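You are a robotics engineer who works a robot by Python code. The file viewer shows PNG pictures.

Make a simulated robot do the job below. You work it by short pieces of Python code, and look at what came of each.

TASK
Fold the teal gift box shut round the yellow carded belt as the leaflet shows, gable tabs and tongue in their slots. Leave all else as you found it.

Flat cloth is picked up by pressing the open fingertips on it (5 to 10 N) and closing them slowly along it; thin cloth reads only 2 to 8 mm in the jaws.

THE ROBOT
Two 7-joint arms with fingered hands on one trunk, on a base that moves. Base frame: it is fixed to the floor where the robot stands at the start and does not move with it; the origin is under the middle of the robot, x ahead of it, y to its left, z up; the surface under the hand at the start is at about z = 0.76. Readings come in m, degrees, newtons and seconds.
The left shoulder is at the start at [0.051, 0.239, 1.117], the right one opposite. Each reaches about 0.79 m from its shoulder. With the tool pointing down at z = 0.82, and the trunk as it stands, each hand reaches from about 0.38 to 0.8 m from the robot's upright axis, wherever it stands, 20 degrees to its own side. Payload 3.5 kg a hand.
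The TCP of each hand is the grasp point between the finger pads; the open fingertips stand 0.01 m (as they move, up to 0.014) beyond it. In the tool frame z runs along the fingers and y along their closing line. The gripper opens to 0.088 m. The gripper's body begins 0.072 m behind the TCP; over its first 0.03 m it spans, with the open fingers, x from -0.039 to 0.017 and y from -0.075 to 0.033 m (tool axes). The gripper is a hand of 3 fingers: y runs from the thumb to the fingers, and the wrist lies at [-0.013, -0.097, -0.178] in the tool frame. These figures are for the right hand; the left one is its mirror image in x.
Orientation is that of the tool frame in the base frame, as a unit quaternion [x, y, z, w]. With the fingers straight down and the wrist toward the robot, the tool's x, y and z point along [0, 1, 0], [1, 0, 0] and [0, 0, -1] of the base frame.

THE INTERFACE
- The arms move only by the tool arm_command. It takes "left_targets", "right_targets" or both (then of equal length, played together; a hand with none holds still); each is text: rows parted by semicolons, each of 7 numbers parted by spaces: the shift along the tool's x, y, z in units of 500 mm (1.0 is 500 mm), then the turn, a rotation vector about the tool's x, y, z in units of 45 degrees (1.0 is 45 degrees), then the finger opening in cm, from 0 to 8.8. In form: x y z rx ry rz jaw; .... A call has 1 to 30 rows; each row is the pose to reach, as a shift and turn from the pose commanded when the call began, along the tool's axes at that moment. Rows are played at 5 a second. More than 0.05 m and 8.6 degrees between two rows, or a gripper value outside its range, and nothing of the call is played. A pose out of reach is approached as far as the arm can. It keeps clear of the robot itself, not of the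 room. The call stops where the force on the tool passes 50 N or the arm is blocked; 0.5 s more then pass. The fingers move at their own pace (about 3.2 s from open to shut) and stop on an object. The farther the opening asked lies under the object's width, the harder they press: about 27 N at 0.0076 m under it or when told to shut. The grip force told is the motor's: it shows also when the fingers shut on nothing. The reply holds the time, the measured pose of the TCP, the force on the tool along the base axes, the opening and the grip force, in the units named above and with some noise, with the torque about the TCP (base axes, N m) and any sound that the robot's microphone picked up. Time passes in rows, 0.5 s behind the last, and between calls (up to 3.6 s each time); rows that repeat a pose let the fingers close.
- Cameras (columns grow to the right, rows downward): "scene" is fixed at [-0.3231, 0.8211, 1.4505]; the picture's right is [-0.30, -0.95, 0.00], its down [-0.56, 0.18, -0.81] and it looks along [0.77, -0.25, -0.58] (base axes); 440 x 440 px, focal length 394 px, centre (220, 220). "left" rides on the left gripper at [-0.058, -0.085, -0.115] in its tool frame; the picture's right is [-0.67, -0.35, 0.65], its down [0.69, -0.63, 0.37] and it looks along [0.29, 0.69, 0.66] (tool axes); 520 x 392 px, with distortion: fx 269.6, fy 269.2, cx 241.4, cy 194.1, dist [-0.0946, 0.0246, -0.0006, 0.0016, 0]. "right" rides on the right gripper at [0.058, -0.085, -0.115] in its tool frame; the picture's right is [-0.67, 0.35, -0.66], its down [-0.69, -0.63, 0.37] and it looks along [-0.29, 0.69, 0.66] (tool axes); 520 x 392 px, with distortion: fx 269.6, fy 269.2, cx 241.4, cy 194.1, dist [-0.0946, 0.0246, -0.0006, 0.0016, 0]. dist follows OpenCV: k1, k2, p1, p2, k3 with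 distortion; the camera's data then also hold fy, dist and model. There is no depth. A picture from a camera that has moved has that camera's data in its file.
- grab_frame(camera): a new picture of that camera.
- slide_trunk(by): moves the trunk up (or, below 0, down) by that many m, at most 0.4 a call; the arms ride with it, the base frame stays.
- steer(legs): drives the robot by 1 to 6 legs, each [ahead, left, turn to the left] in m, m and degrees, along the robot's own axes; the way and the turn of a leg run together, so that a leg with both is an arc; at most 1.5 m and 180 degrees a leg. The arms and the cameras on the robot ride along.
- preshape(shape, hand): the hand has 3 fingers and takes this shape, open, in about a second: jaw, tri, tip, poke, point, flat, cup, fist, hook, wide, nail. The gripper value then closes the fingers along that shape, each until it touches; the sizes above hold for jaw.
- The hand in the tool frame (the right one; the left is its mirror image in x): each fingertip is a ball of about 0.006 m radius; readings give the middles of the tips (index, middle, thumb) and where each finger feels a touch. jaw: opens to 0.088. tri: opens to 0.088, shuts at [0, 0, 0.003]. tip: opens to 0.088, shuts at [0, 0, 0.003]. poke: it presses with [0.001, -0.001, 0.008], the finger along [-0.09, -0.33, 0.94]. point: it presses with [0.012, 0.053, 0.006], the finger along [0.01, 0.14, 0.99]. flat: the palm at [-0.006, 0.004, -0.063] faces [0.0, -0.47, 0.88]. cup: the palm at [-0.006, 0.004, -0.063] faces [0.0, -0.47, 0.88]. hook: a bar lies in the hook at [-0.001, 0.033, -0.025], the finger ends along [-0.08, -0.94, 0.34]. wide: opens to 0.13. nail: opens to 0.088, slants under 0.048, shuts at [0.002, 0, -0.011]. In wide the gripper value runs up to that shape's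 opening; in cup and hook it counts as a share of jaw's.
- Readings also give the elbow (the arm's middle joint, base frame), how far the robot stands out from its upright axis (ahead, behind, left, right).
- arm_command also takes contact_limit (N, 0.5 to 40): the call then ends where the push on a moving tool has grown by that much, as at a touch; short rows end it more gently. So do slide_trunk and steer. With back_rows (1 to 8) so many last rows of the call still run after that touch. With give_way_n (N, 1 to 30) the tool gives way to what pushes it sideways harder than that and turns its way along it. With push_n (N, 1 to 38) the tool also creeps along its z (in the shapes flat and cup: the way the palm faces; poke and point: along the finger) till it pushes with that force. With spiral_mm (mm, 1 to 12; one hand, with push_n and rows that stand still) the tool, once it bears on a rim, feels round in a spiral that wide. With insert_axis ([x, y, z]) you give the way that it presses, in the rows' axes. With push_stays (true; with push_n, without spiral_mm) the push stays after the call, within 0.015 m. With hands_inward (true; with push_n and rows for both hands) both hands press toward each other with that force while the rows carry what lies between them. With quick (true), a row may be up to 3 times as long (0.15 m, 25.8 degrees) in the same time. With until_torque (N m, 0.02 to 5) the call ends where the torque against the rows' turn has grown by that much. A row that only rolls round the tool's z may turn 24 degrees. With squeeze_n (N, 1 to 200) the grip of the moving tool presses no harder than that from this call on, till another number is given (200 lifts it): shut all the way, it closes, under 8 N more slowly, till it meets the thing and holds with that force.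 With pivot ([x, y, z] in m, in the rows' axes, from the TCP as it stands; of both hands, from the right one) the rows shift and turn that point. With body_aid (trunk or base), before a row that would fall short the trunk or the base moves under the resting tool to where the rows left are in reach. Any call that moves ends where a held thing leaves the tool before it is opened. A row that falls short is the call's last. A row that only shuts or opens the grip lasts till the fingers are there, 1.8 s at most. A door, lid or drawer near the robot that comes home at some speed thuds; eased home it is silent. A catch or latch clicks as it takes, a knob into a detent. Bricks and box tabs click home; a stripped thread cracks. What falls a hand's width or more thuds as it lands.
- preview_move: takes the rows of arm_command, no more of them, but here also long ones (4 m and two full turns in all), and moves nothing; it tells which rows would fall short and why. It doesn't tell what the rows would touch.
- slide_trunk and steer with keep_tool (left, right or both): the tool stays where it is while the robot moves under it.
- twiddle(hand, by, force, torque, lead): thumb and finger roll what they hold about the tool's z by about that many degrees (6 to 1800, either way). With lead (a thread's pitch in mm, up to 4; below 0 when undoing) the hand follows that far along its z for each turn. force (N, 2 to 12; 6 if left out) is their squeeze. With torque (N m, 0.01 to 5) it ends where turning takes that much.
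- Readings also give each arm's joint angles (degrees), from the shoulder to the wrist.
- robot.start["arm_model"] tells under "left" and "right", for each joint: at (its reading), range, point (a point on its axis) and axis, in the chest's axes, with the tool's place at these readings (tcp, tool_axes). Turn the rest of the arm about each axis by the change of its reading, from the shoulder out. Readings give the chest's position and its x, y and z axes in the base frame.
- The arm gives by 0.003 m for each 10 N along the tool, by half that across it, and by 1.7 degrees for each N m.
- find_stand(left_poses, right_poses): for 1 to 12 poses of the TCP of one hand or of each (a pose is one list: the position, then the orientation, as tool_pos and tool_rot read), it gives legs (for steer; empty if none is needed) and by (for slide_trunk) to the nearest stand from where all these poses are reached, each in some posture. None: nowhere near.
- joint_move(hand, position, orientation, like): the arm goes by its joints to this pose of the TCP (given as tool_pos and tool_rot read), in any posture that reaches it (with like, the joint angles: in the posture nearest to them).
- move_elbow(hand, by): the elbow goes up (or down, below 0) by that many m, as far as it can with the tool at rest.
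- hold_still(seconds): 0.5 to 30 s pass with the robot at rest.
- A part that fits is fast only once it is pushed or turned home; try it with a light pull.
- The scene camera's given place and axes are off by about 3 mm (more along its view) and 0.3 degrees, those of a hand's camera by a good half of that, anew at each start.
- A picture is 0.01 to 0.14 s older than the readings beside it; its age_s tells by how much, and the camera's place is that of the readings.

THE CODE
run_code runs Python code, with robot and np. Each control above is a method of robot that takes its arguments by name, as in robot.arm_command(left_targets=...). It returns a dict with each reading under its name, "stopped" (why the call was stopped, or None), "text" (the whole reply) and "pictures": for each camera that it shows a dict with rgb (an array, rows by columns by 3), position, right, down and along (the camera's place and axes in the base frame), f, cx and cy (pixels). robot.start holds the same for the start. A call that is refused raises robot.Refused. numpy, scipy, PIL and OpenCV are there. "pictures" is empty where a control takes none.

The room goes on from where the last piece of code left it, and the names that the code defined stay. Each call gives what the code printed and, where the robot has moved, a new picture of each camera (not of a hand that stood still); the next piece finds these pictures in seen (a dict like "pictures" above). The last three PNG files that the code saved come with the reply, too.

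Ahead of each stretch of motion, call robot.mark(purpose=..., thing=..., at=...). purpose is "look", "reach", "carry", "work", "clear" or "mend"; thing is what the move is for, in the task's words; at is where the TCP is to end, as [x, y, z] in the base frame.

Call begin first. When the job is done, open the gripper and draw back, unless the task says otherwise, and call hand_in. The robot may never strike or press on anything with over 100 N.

Request:
begin()

```text
The code runs in /workdir/runs/start0.
clock: 0.0
left_tool_pos: [0.2964, 0.4447, 0.9546]
left_tool_rot: [0.708, 0.706, 0.0, 0.0]
left_wrist_force: [-0.5, 0.3, -0.6]
left_moment: [0.04, 0.0, 0.0]
left_gripper_width: 0.0875
left_gripper_force: 0.1
left_shape: jaw
left_fingertips: [[-0.0051, 0.0491, 0.0022], [0.009, 0.0499, 0.0035], [0.0001, -0.0505, 0.0006]]
left_joint angles: [-37.9, 61.7, 58.8, 138.7, 103.0, -86.0, 41.6]
left_elbow: [-0.0738, 0.5057, 1.0487]
right_tool_pos: [0.4884, 0.0494, 0.9574]
right_tool_rot: [0.707, 0.707, 0.0, -0.001]
right_wrist_force: [-0.3, 0.0, 0.4]
right_moment: [0.02, -0.03, 0.0]
right_gripper_width: 0.0876
right_gripper_force: 0.1
right_shape: jaw
right_fingertips: [[0.0045, 0.0488, 0.0026], [-0.0092, 0.0495, 0.0027], [-0.0007, -0.0504, 0.0008]]
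right_joint angles: [118.3, 31.5, -94.8, 104.8, -137.9, 88.4, -100.9]
right_elbow: [0.3702, -0.2346, 1.2364]
trunk travel left (down, up): [-0.196, 0.259]
robot x, y, heading: [0.0022, 0.0037, 0.1]
stands out: [0.551, 0.23, 0.57, 0.307]
chest position: [0.0258, 0.0023, 1.1168]
chest axes: [[0.9839, -0.0003, -0.1788], [0.0, 1.0, -0.0017], [0.1788, 0.0017, 0.9839]]
at 0 s; pictures: scene, right, left
```

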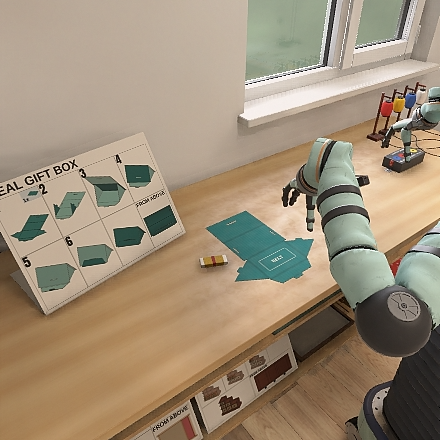

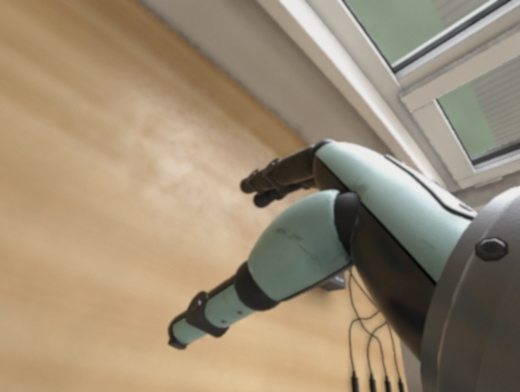

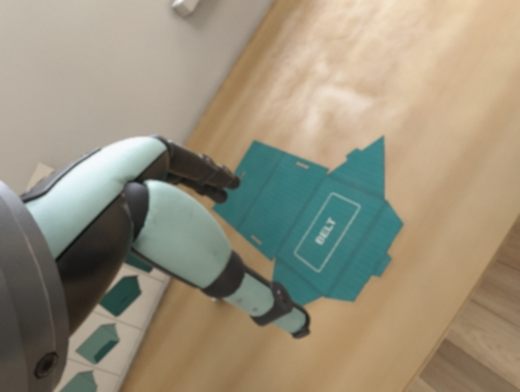

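```python
from PIL import Image
import cv2
print(robot.start.keys())
P=robot.start['pictures']
for k,v in P.items():
    print(k,{a:b for a,b in v.items() if a!='rgb'})
def crop(img,box,s,name):
    im=Image.fromarray(img).crop(box); im=im.resize((int(im.width*s),int(im.height*s)),Image.BICUBIC); im.save(name)
crop(P['scene']['rgb'],(0,120,200,320),5,'a.png')
crop(P['scene']['rgb'],(185,190,335,300),7,'b.png')
crop(P['left']['rgb'],(190,110,420,330),4.5,'c.png')
print(robot.start['arm_model'])
```

```text
dict_keys(['stopped', 'text', 'clock', 'left_tool_pos', 'left_tool_rot', 'left_wrist_force', 'left_moment', 'left_gripper_width', 'left_gripper_force', 'left_shape', 'left_fingertips', 'left_joint angles', 'left_elbow', 'right_tool_pos', 'right_tool_rot', 'right_wrist_force', 'right_moment', 'right_gripper_width', 'right_gripper_force', 'right_shape', 'right_fingertips', 'right_joint angles', 'right_elbow', 'trunk travel left (down, up)', 'robot x, y, heading', 'stands out', 'chest position', 'chest axes', 'pictures', 'arm_model'])
scene {'position': array([-0.3231,  0.8211,  1.4505]), 'right': array([-0.3032, -0.9529,  0.    ]), 'down': array([-0.5569,  0.1772, -0.8115]), 'along': array([ 0.7733, -0.246 , -0.5844]), 'f': 393.9, 'cx': 220.0, 'cy': 220.0, 'age_s': 0.097}
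right {'position': array([0.4026, 0.1078, 1.071 ]), 'right': array([ 0.3496, -0.6696,  0.6553]), 'down': array([-0.63  , -0.6857, -0.3645]), 'along': array([ 0.6934, -0.2854, -0.6616]), 'f': 269.6, 'cx': 241.4, 'cy': 194.1, 'fy': 269.2, 'dist': array([-0.0946,  0.0246, -0.0006,  0.0016,  0.    ]), 'model': 'radial', 'age_s': 0.069}
left {'position': array([0.2112, 0.3861, 1.0694]), 'right': array([-0.35  , -0.6694, -0.6553]), 'down': array([-0.6291,  0.6863, -0.3649]), 'along': array([ 0.694 ,  0.2846, -0.6613]), 'f': 269.6, 'cx': 241.4, 'cy': 194.1, 'fy': 269.2, 'dist': array([-0.0946,  0.0246, -0.0006,  0.0016,  0.    ]), 'model': 'radial', 'age_s': 0.068}
{'left': {'at': [-37.85, 61.7, 58.75, 138.67, 103.04, -85.98, 41.57], 'range': [[-66.0, 170.0], [-23.0, 147.0], [-147.0, 147.0], [2.0, 144.0], [-164.0, 164.0], [-164.0, 164.0], [-172.0, 172.0]], 'point': [[0.0373, 0.1711, 0.0011], [0.025, 0.2372, 0.0052], [-0.0145, 0.3128, -0.0246], [-0.0842, 0.5046, -0.0847], [0.0012, 0.5072, -0.0411], [0.1647, 0.4539, 0.0496], [0.2052, 0.454, 0.0123]], 'axis': [[0.001, -0.9548, -0.2971], [0.7908, 0.1826, -0.5841], [0.4371, -0.8366, 0.3303], [0.4539, -0.1119, -0.884], [-0.841, 0.2739, -0.4665], [-0.7576, -0.647, -0.0862], [-0.736, -0.0014, 0.677]], 'slides': [False, False, False, False, False, False, False], 'tcp': [0.2921, 0.4416, -0.1079], 'tool_axes': [[0.0007, 1.0, 0.0029], [0.9836, -0.0013, 0.1804], [0.1804, 0.0027, -0.9836]]}, 'right': {'at': [118.29, 31.5, -94.79, 104.85, -137.9, 88.38, -100.87], 'range': [[-66.0, 170.0], [-23.0, 147.0], [-147.0, 147.0], [2.0, 144.0], [-164.0, 164.0], [-164.0, 164.0], [-172.0, 172.0]], 'point': [[0.0374, -0.1749, 0.0006], [0.0549, -0.2337, 0.0285], [0.1318, -0.2428, 0.0749], [0.3189, -0.2371, 0.1762], [0.3473, -0.1479, 0.1553], [0.3531, 0.033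, 0.0843], [0.3935, 0.0331, 0.047]], 'axis': [[-0.0004, -0.9558, 0.2939], [0.4759, -0.2586, -0.8406], [0.8521, -0.1011, 0.5135], [-0.4561, 0.3379, 0.8233], [0.0298, 0.9304, -0.3653], [-0.2085, 0.1658, -0.9639], [0.7354, 0.002, -0.6776]], 'slides': [False, False, False, False, False, False, False], 'tcp': [0.4803, 0.0461, -0.0732], 'tool_axes': [[-0.0003, 1.0, 0.0026], [0.9838, -0.0002, 0.1795], [0.1795, 0.0026, -0.9838]]}}
at 0 s; pictures: a.png, b.png, c.png
```

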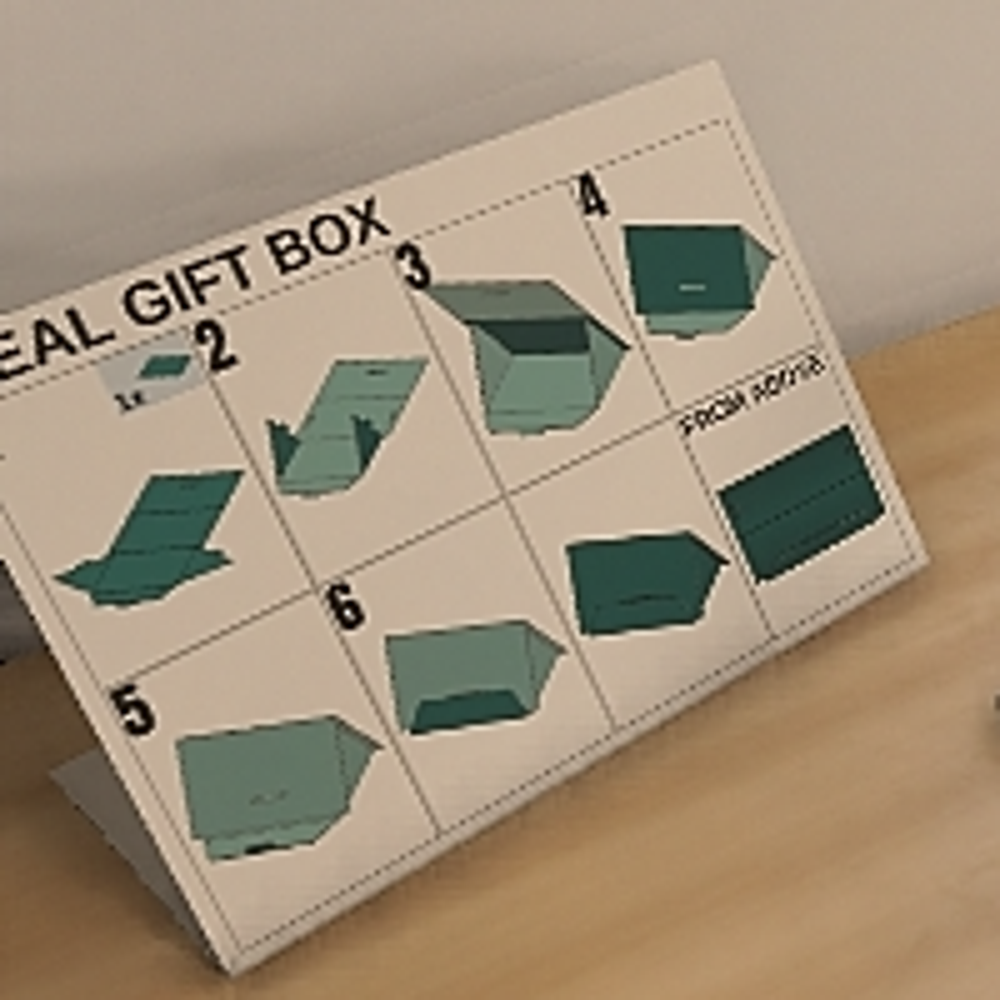

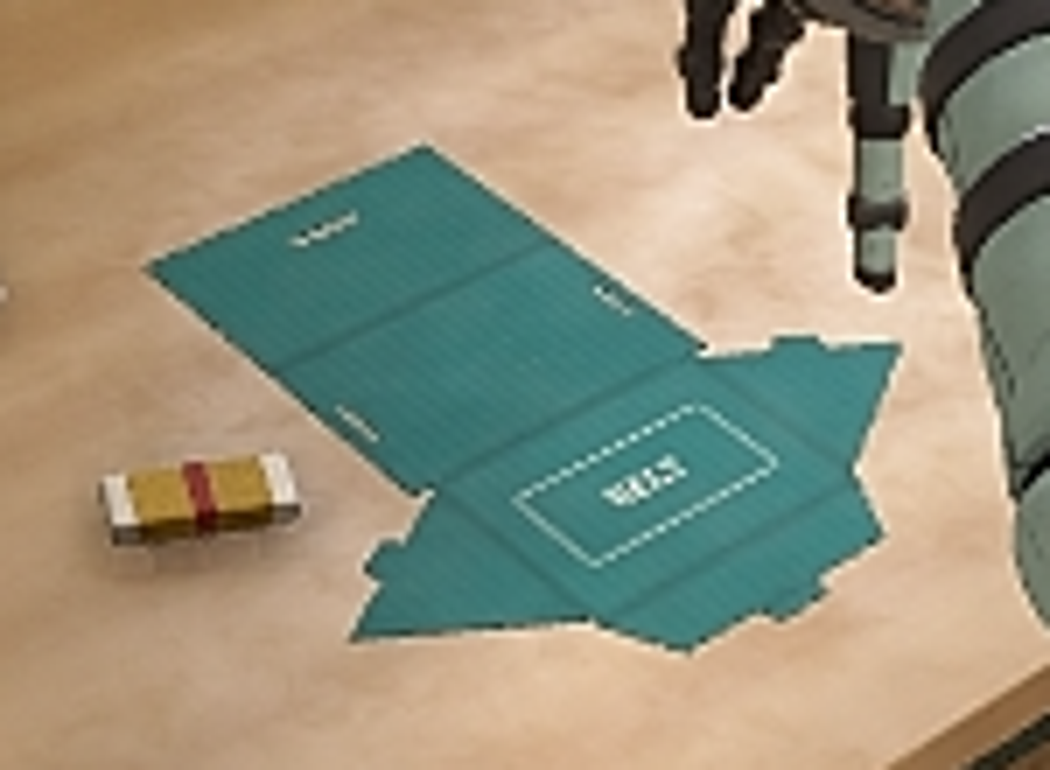

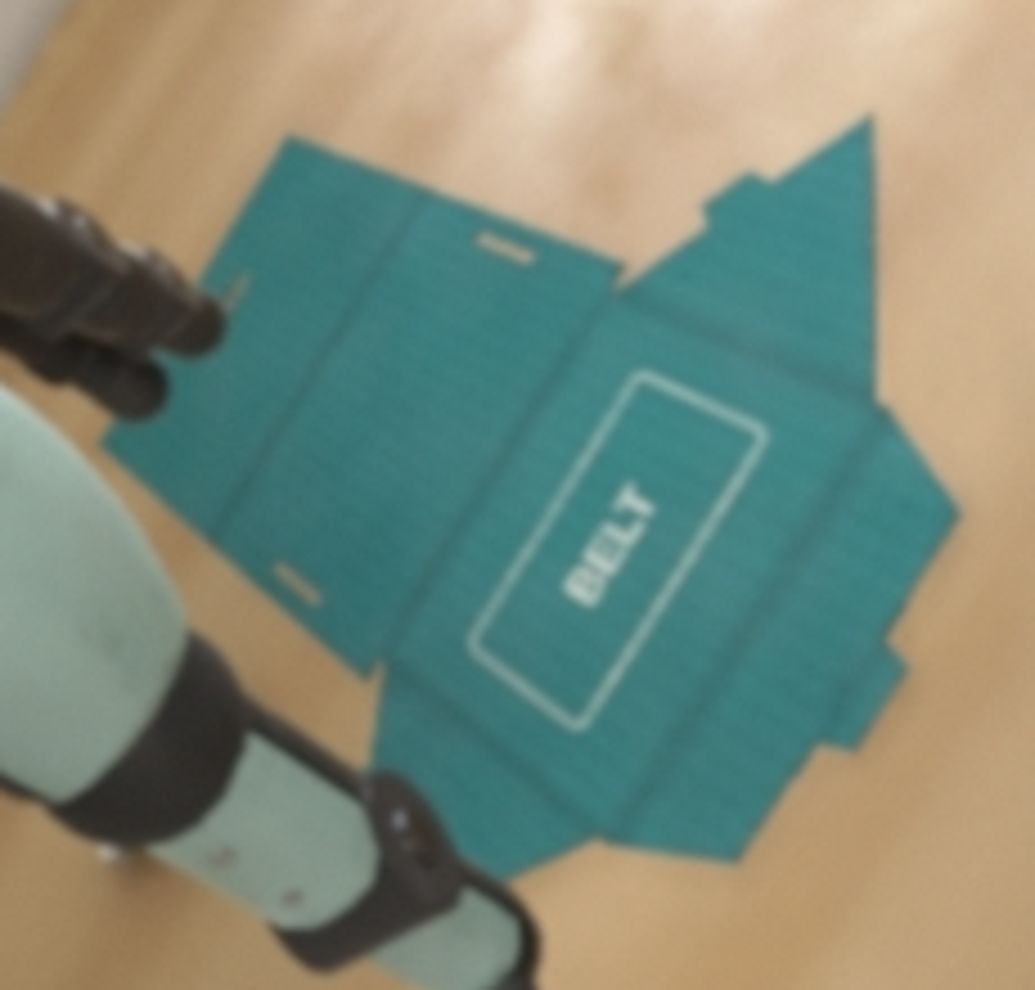

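```python
def avg(cam,n=8):
    fs=[robot.grab_frame(camera=cam)['pictures'][cam] for _ in range(n)]
    d=dict(fs[-1]); d['rgb']=np.mean([f['rgb'].astype(float) for f in fs],0)
    for k in ['position','right','down','along']: d[k]=np.mean([f[k] for f in fs],0)
    return d
r=robot.grab_frame(camera='scene'); print(r.keys(), r['text'])
S0=avg('scene',10); L0=avg('left',10)
def proj(c,X):
    X=np.asarray(X,float); d=X-c['position']
    x=d@c['right']/(d@c['along']); y=d@c['down']/(d@c['along'])
    if 'dist' in c:
        k1,k2,p1,p2,k3=c['dist']; r2=x*x+y*y; g=1+k1*r2+k2*r2*r2+k3*r2**3
        x,y=x*g+2*p1*x*y+p2*(r2+2*x*x), y*g+p1*(r2+2*y*y)+2*p2*x*y
    return np.stack([c['cx']+c['f']*x, c['cy']+c.get('fy',c['f'])*y],-1)
def ray(c,uv):
    uv=np.asarray(uv,float).reshape(-1,2)
    K=np.array([[c['f'],0,c['cx']],[0,c.get('fy',c['f']),c['cy']],[0,0,1]])
    if 'dist' in c: n=cv2.undistortPointsIter(uv.reshape(-1,1,2),K,np.array(c['dist']),None,None,(3,50,1e-9)).reshape(-1,2)
    else: n=(uv-[c['cx'],c['cy']])/c['f']
    d=n[:,:1]*c['right']+n[:,1:]*c['down']+c['along']
    return d/np.linalg.norm(d,axis=1,keepdims=True)
def onz(c,uv,z):
    d=ray(c,uv); t=(z-c['position'][2])/d[:,2]; return c['position']+d*t[:,None]
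def rect(c,x0,x1,y0,y1,z,res=0.0004):
    # picture: up=+x, left=+y
    xs=np.arange(x1,x0,-res); ys=np.arange(y1,y0,-res)
    X=np.stack(np.broadcast_arrays(xs[:,None],ys[None,:],z),-1)
    uv=proj(c,X).astype(np.float32)
    return cv2.remap(np.clip(c['rgb'],0,255).astype(np.uint8),uv[...,0],uv[...,1],cv2.INTER_CUBIC)
sc=np.array([[425,145],[145,268],[900,343],[350,640],[885,537],[690,655],[707,347],[415,493]])/7+[185,190]-0.5
lc=np.array([[290,135],[100,440],[873,113],[np.nan,np.nan],[962,513],[740,862],[625,265],[368,683]])/4.5+[190,110]-0.5
def tri(c1,u1,c2,u2):
    d1=ray(c1,u1)[0]; d2=ray(c2,u2)[0]
    A=np.stack([d1,-d2],1); t=np.linalg.lstsq(A,c2['position']-c1['position'],rcond=None)[0]
    a=c1['position']+t[0]*d1;b=c2['position']+t[1]*d2
    return (a+b)/2,np.linalg.norm(a-b)
np.set_printoptions(precision=4,suppress=True,linewidth=150)
for s,l in zip(sc,lc):
    print(onz(S0,s,0.76)[0], end=' ')
    if not np.isnan(l[0]): print(onz(L0,l,0.76)[0],tri(S0,s,L0,l))
    else: print()
Image.fromarray(rect(S0,0.28,0.68,0.25,0.70,0.76)).save('a.png')
Image.fromarray(rect(L0,0.28,0.68,0.25,0.70,0.76)).save('b.png')
print(robot.grab_frame(camera='scene')['text'])
```

```text
dict_keys(['stopped', 'text', 'taken', 'pictures']) taken
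[0.6164 0.44   0.76  ] [0.6149 0.4431 0.76  ] (array([0.6103, 0.4424, 0.764 ]), np.float64(0.0008037329883334887))
[0.5666 0.5834 0.76  ] [0.5689 0.586  0.76  ] (array([0.565 , 0.584 , 0.7623]), np.float64(0.0016728848886186096))
[0.4262 0.3077 0.76  ] [0.4258 0.3086 0.76  ] (array([0.4246, 0.309 , 0.7616]), np.float64(0.00023696921719585585))
[0.3344 0.5744 0.76  ] 
[0.3251 0.3688 0.76  ] [0.3245 0.3714 0.76  ] (array([0.3229, 0.3711, 0.763 ]), np.float64(0.0013780144655764924))
[0.2913 0.4632 0.76  ] [0.2922 0.4649 0.76  ] (array([0.2913, 0.4641, 0.761 ]), np.float64(0.0016734165297290122))
[0.4474 0.3828 0.76  ] [0.4473 0.3863 0.76  ] (array([0.4427, 0.386 , 0.765 ]), np.float64(0.0013814139093539207))
[0.4004 0.5253 0.76  ] [0.3973 0.5294 0.76  ] (array([0.3948, 0.5274, 0.7649]), np.float64(0.0007855343198408853))
taken
at 0 s; pictures: a.png, b.png
```

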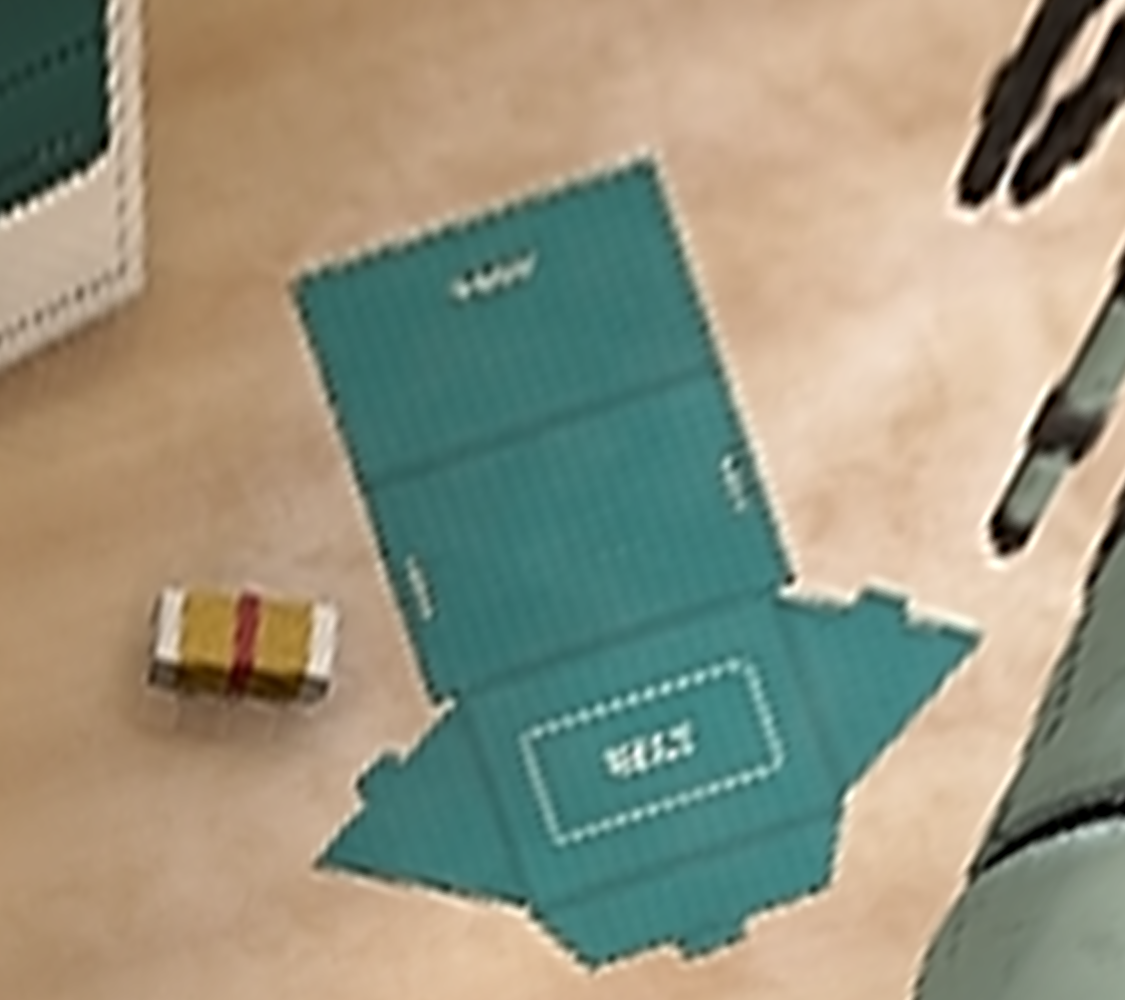

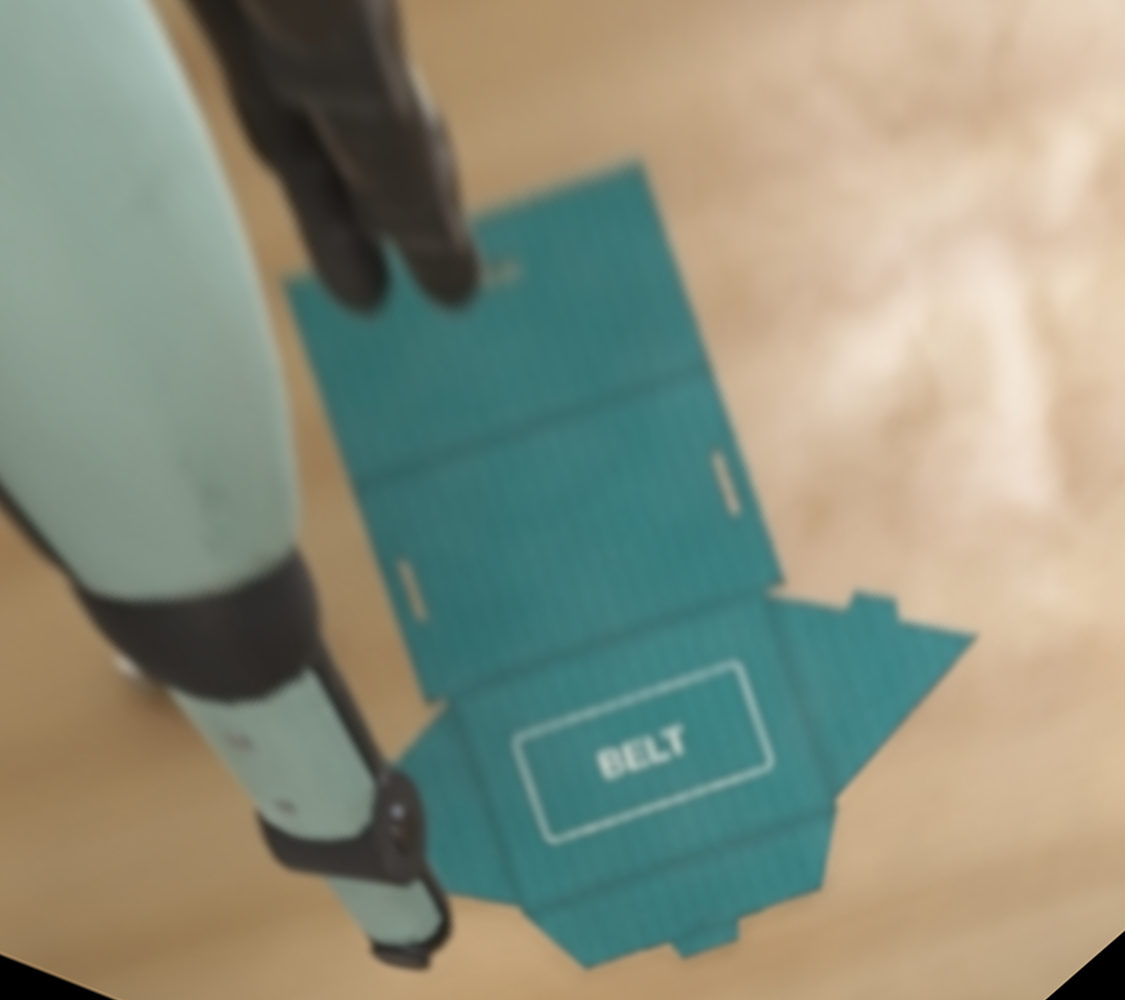

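```python
img=np.clip(S0['rgb'],0,255).astype(np.uint8)
src=np.float32([[728,118],[918,555],[240,955],[205,322]])/5+[0,120]-0.5
dst=np.float32([[1600,50],[1600,900],[40,900],[430,50]])
H=cv2.getPerspectiveTransform(np.float32(src),dst)
w=cv2.warpPerspective(img,H,(1640,940),flags=cv2.INTER_LANCZOS4)
Image.fromarray(w).save('a.png')
Image.fromarray(rect(S0,0.0,1.0,-0.3,1.1,0.76,0.001)).save('b.png')
Image.fromarray(img).resize((1320,1320),Image.LANCZOS).save('c.png')
```

```text
at 0 s; pictures: a.png, b.png, c.png
```

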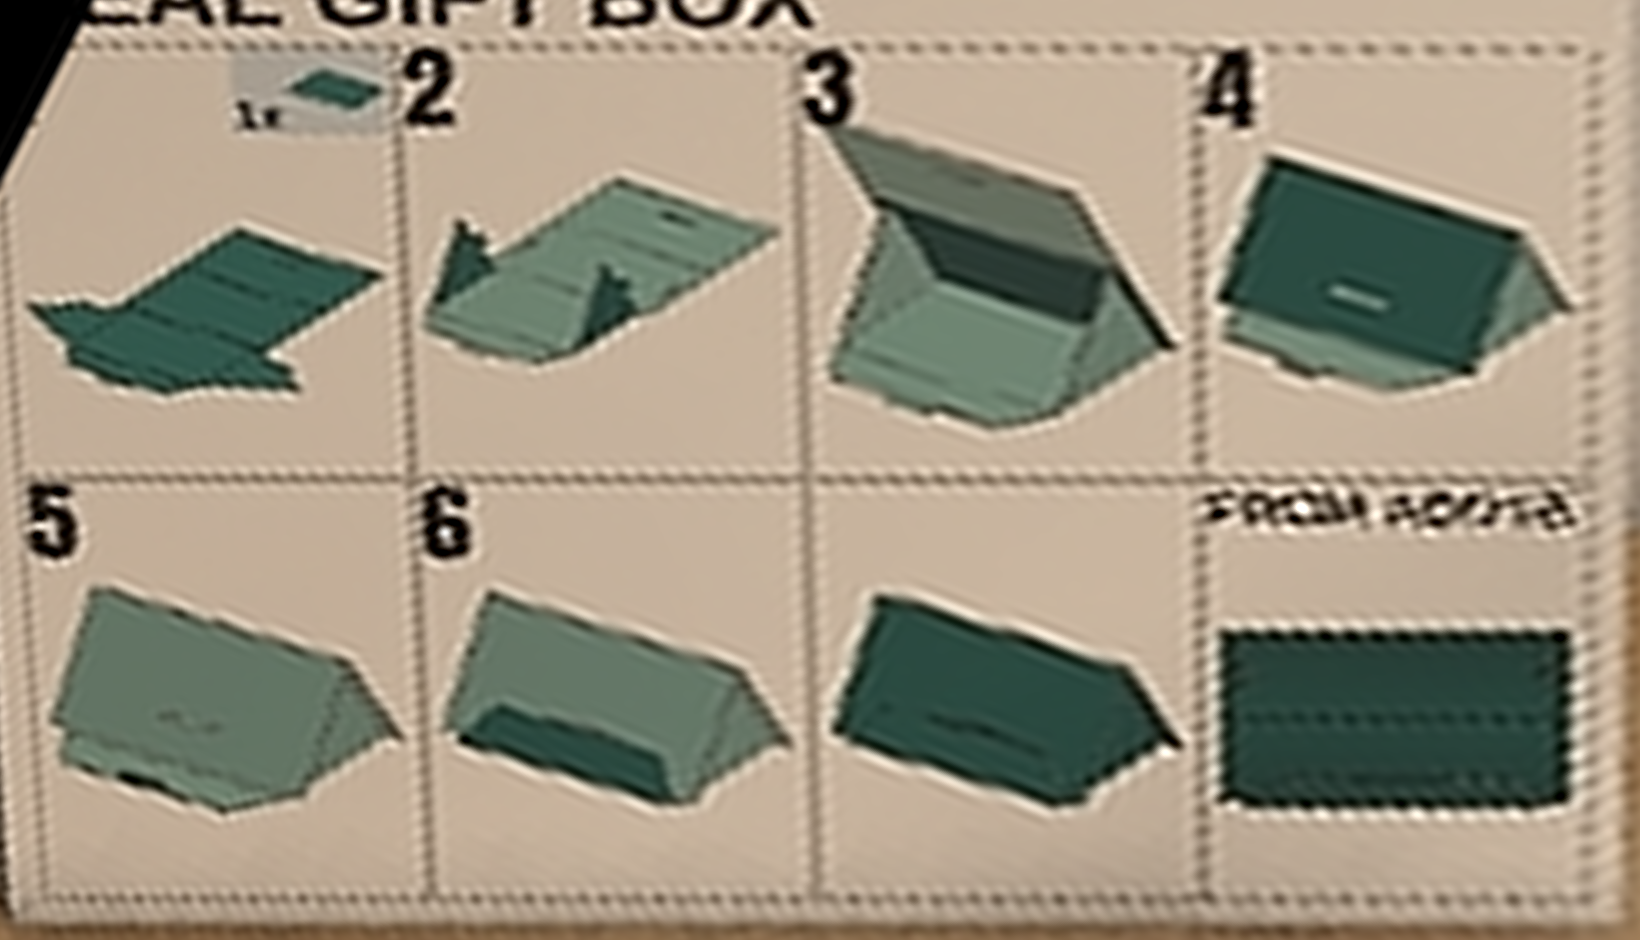

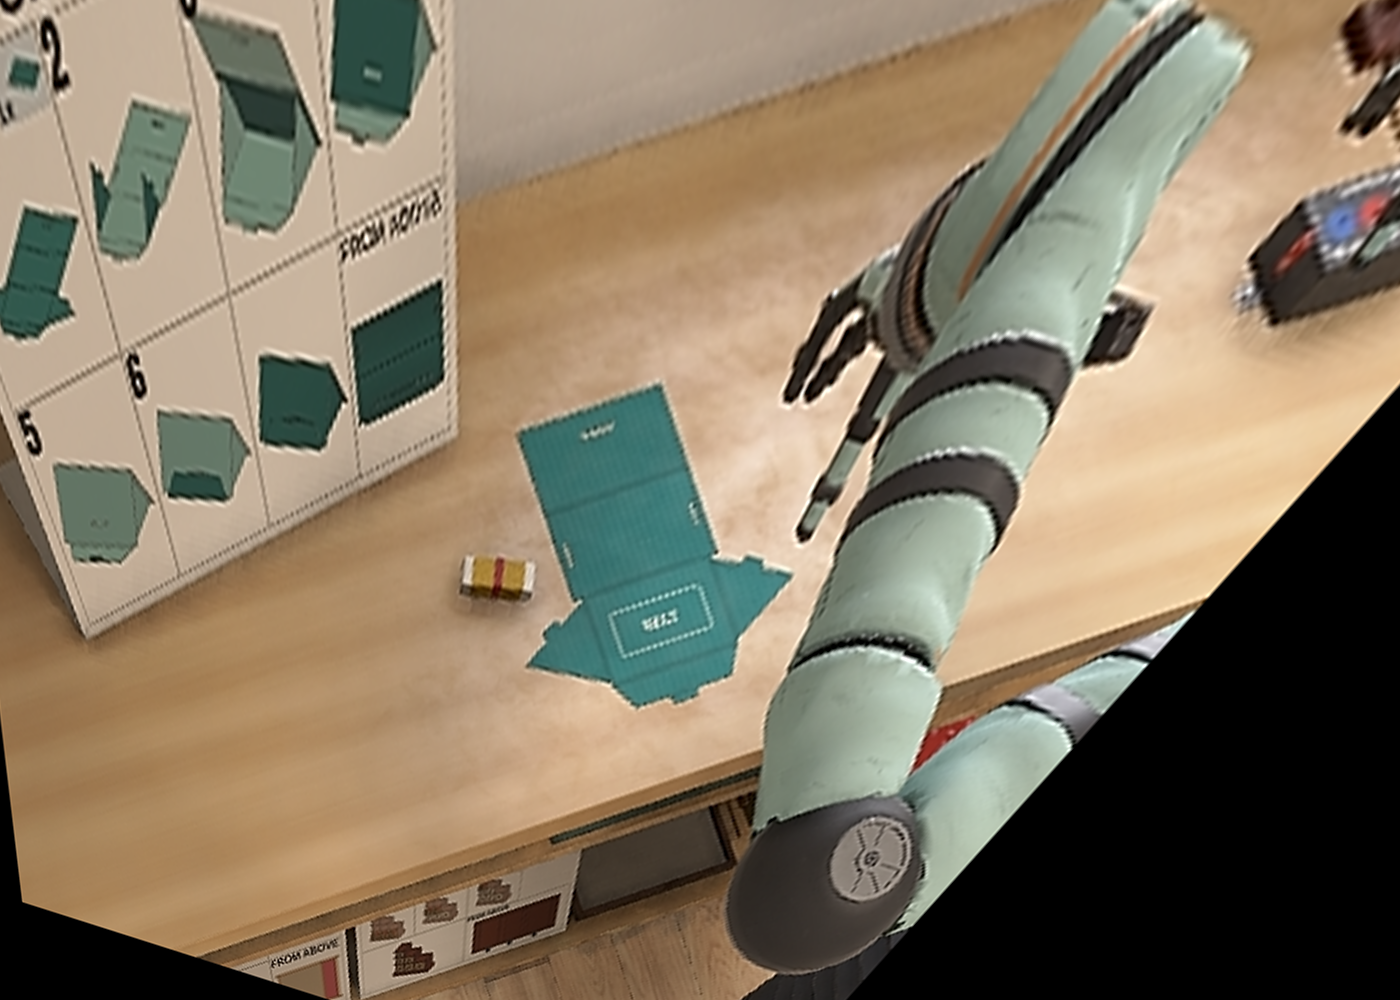

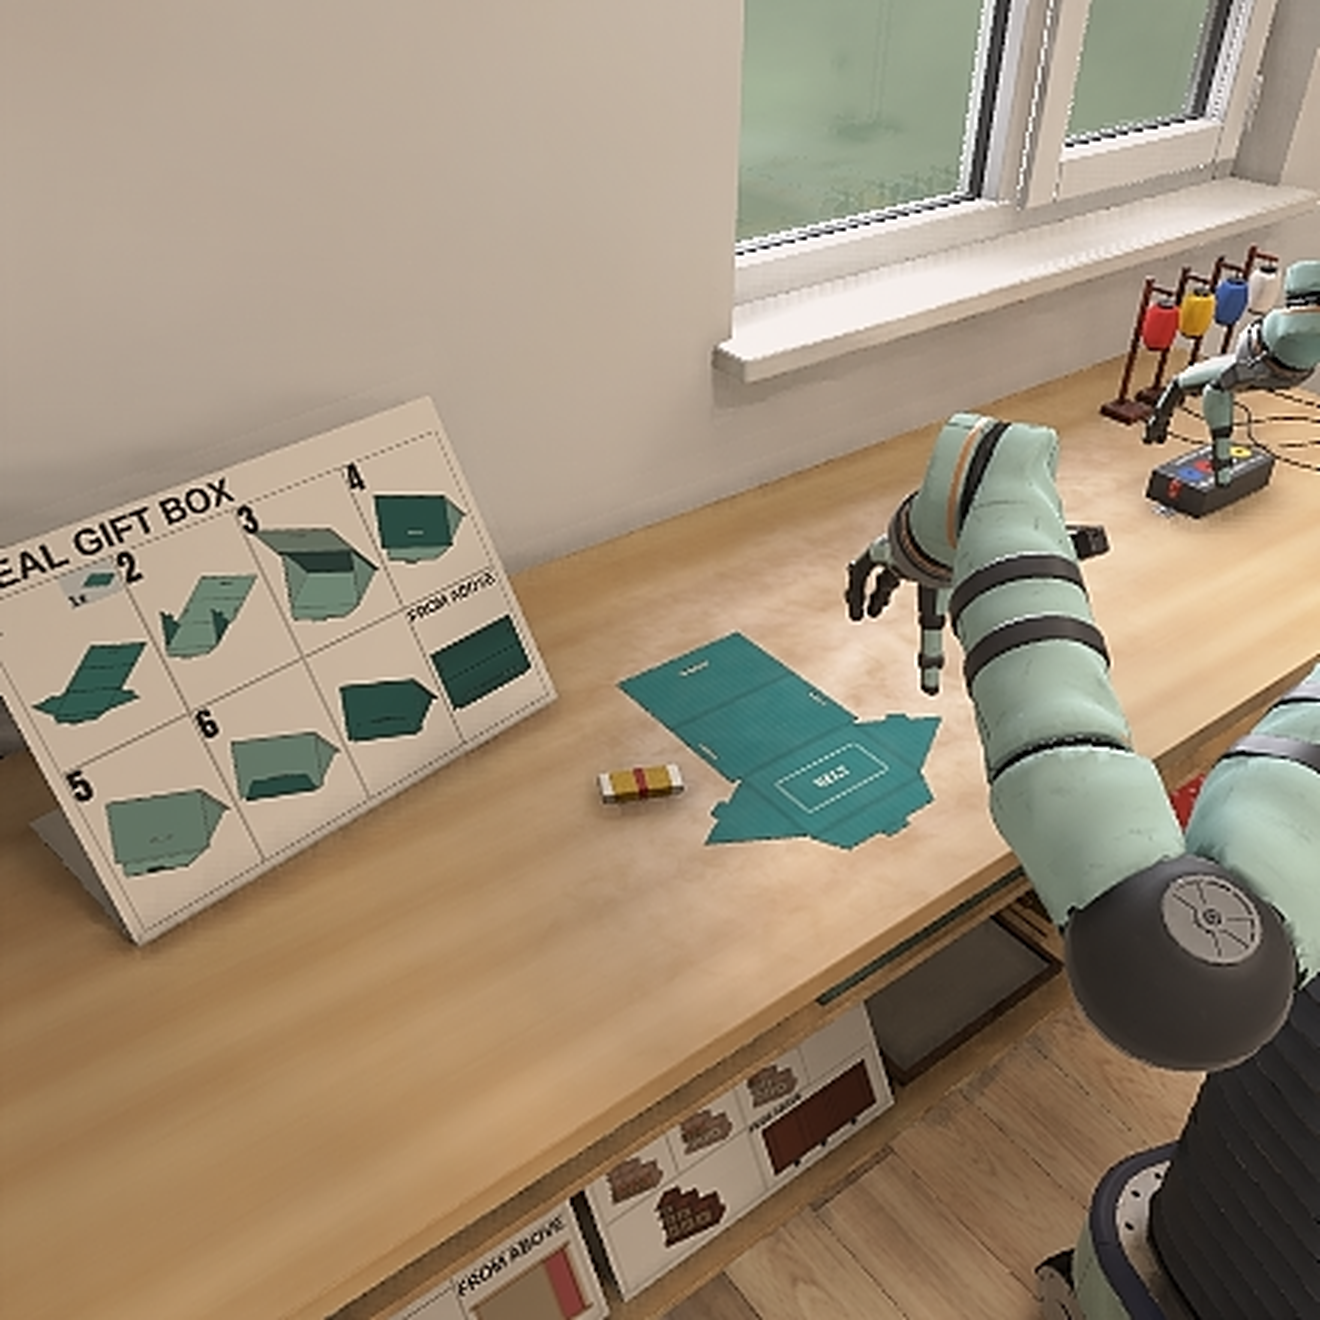

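```python
R0=avg('right',10)
def u8(c): return np.clip(c['rgb'],0,255).astype(np.uint8)
def gam(a,g=0.6): return (255*(a/255.)**g).astype(np.uint8)
a=Image.fromarray(gam(u8(R0))).crop((150,270,260,370)).resize((770,700),Image.BICUBIC)
b=Image.fromarray(gam(u8(R0))).crop((225,130,335,230)).resize((770,700),Image.BICUBIC)
c=Image.fromarray(gam(u8(L0))).crop((225,255,335,355)).resize((770,700),Image.BICUBIC)
d=Image.fromarray(gam(u8(L0))).crop((150,125,260,225)).resize((770,700),Image.BICUBIC)
im=Image.new('RGB',(1540,1400)); im.paste(a,(0,0)); im.paste(b,(770,0)); im.paste(c,(0,700)); im.paste(d,(770,700)); im.save('a.png')
from scipy.spatial.transform import Rotation as Rot
class Fr:
    def __init__(s,x,y,deg,z=0.76):
        s.o=np.array([x,y,z]); s.deg=deg; s.R=Rot.from_euler('z',deg,degrees=True).as_matrix()
    def w(s,p): return s.o+np.asarray(p,float)@s.R.T
    def l(s,p): return (np.asarray(p,float)-s.o)@s.R
B=Fr(0.3785,0.4420,19.2)
def rectB(c,F,x0,x1,y0,y1,z,res=0.0003,grid=0.01):
    xs=np.arange(x1,x0,-res); ys=np.arange(y1,y0,-res)
    X=F.w(np.stack(np.broadcast_arrays(xs[:,None],ys[None,:],z),-1))
    uv=proj(c,X).astype(np.float32)
    o=cv2.remap(u8(c),uv[...,0],uv[...,1],cv2.INTER_CUBIC)
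    if grid:
        for gx in np.arange(np.ceil(x0/grid),np.floor(x1/grid)+1):
            r=int(round((x1-gx*grid)/res))
            cv2.putText(o,str(int(round(gx*grid*1000))),(2,r+4),0,0.4,(255,255,255),1)
            for gy in np.arange(np.ceil(y0/grid),np.floor(y1/grid)+1):
                cc=int(round((y1-gy*grid)/res)); cv2.circle(o,(cc,r),1,(255,0,0),-1)
        for gy in np.arange(np.ceil(y0/grid),np.floor(y1/grid)+1):
            cv2.putText(o,str(int(round(gy*grid*1000))),(int(round((y1-gy*grid)/res))-12,12),0,0.35,(255,255,255),1)
    return o
Image.fromarray(rectB(L0,B,-0.10,0.24,-0.16,0.16,0.002,0.00025)).save('b.png')
Image.fromarray(rectB(S0,B,-0.10,0.24,-0.16,0.20,0.002,0.00025)).save('c.png')
```

```text
at 0 s; pictures: a.png, b.png, c.png
```

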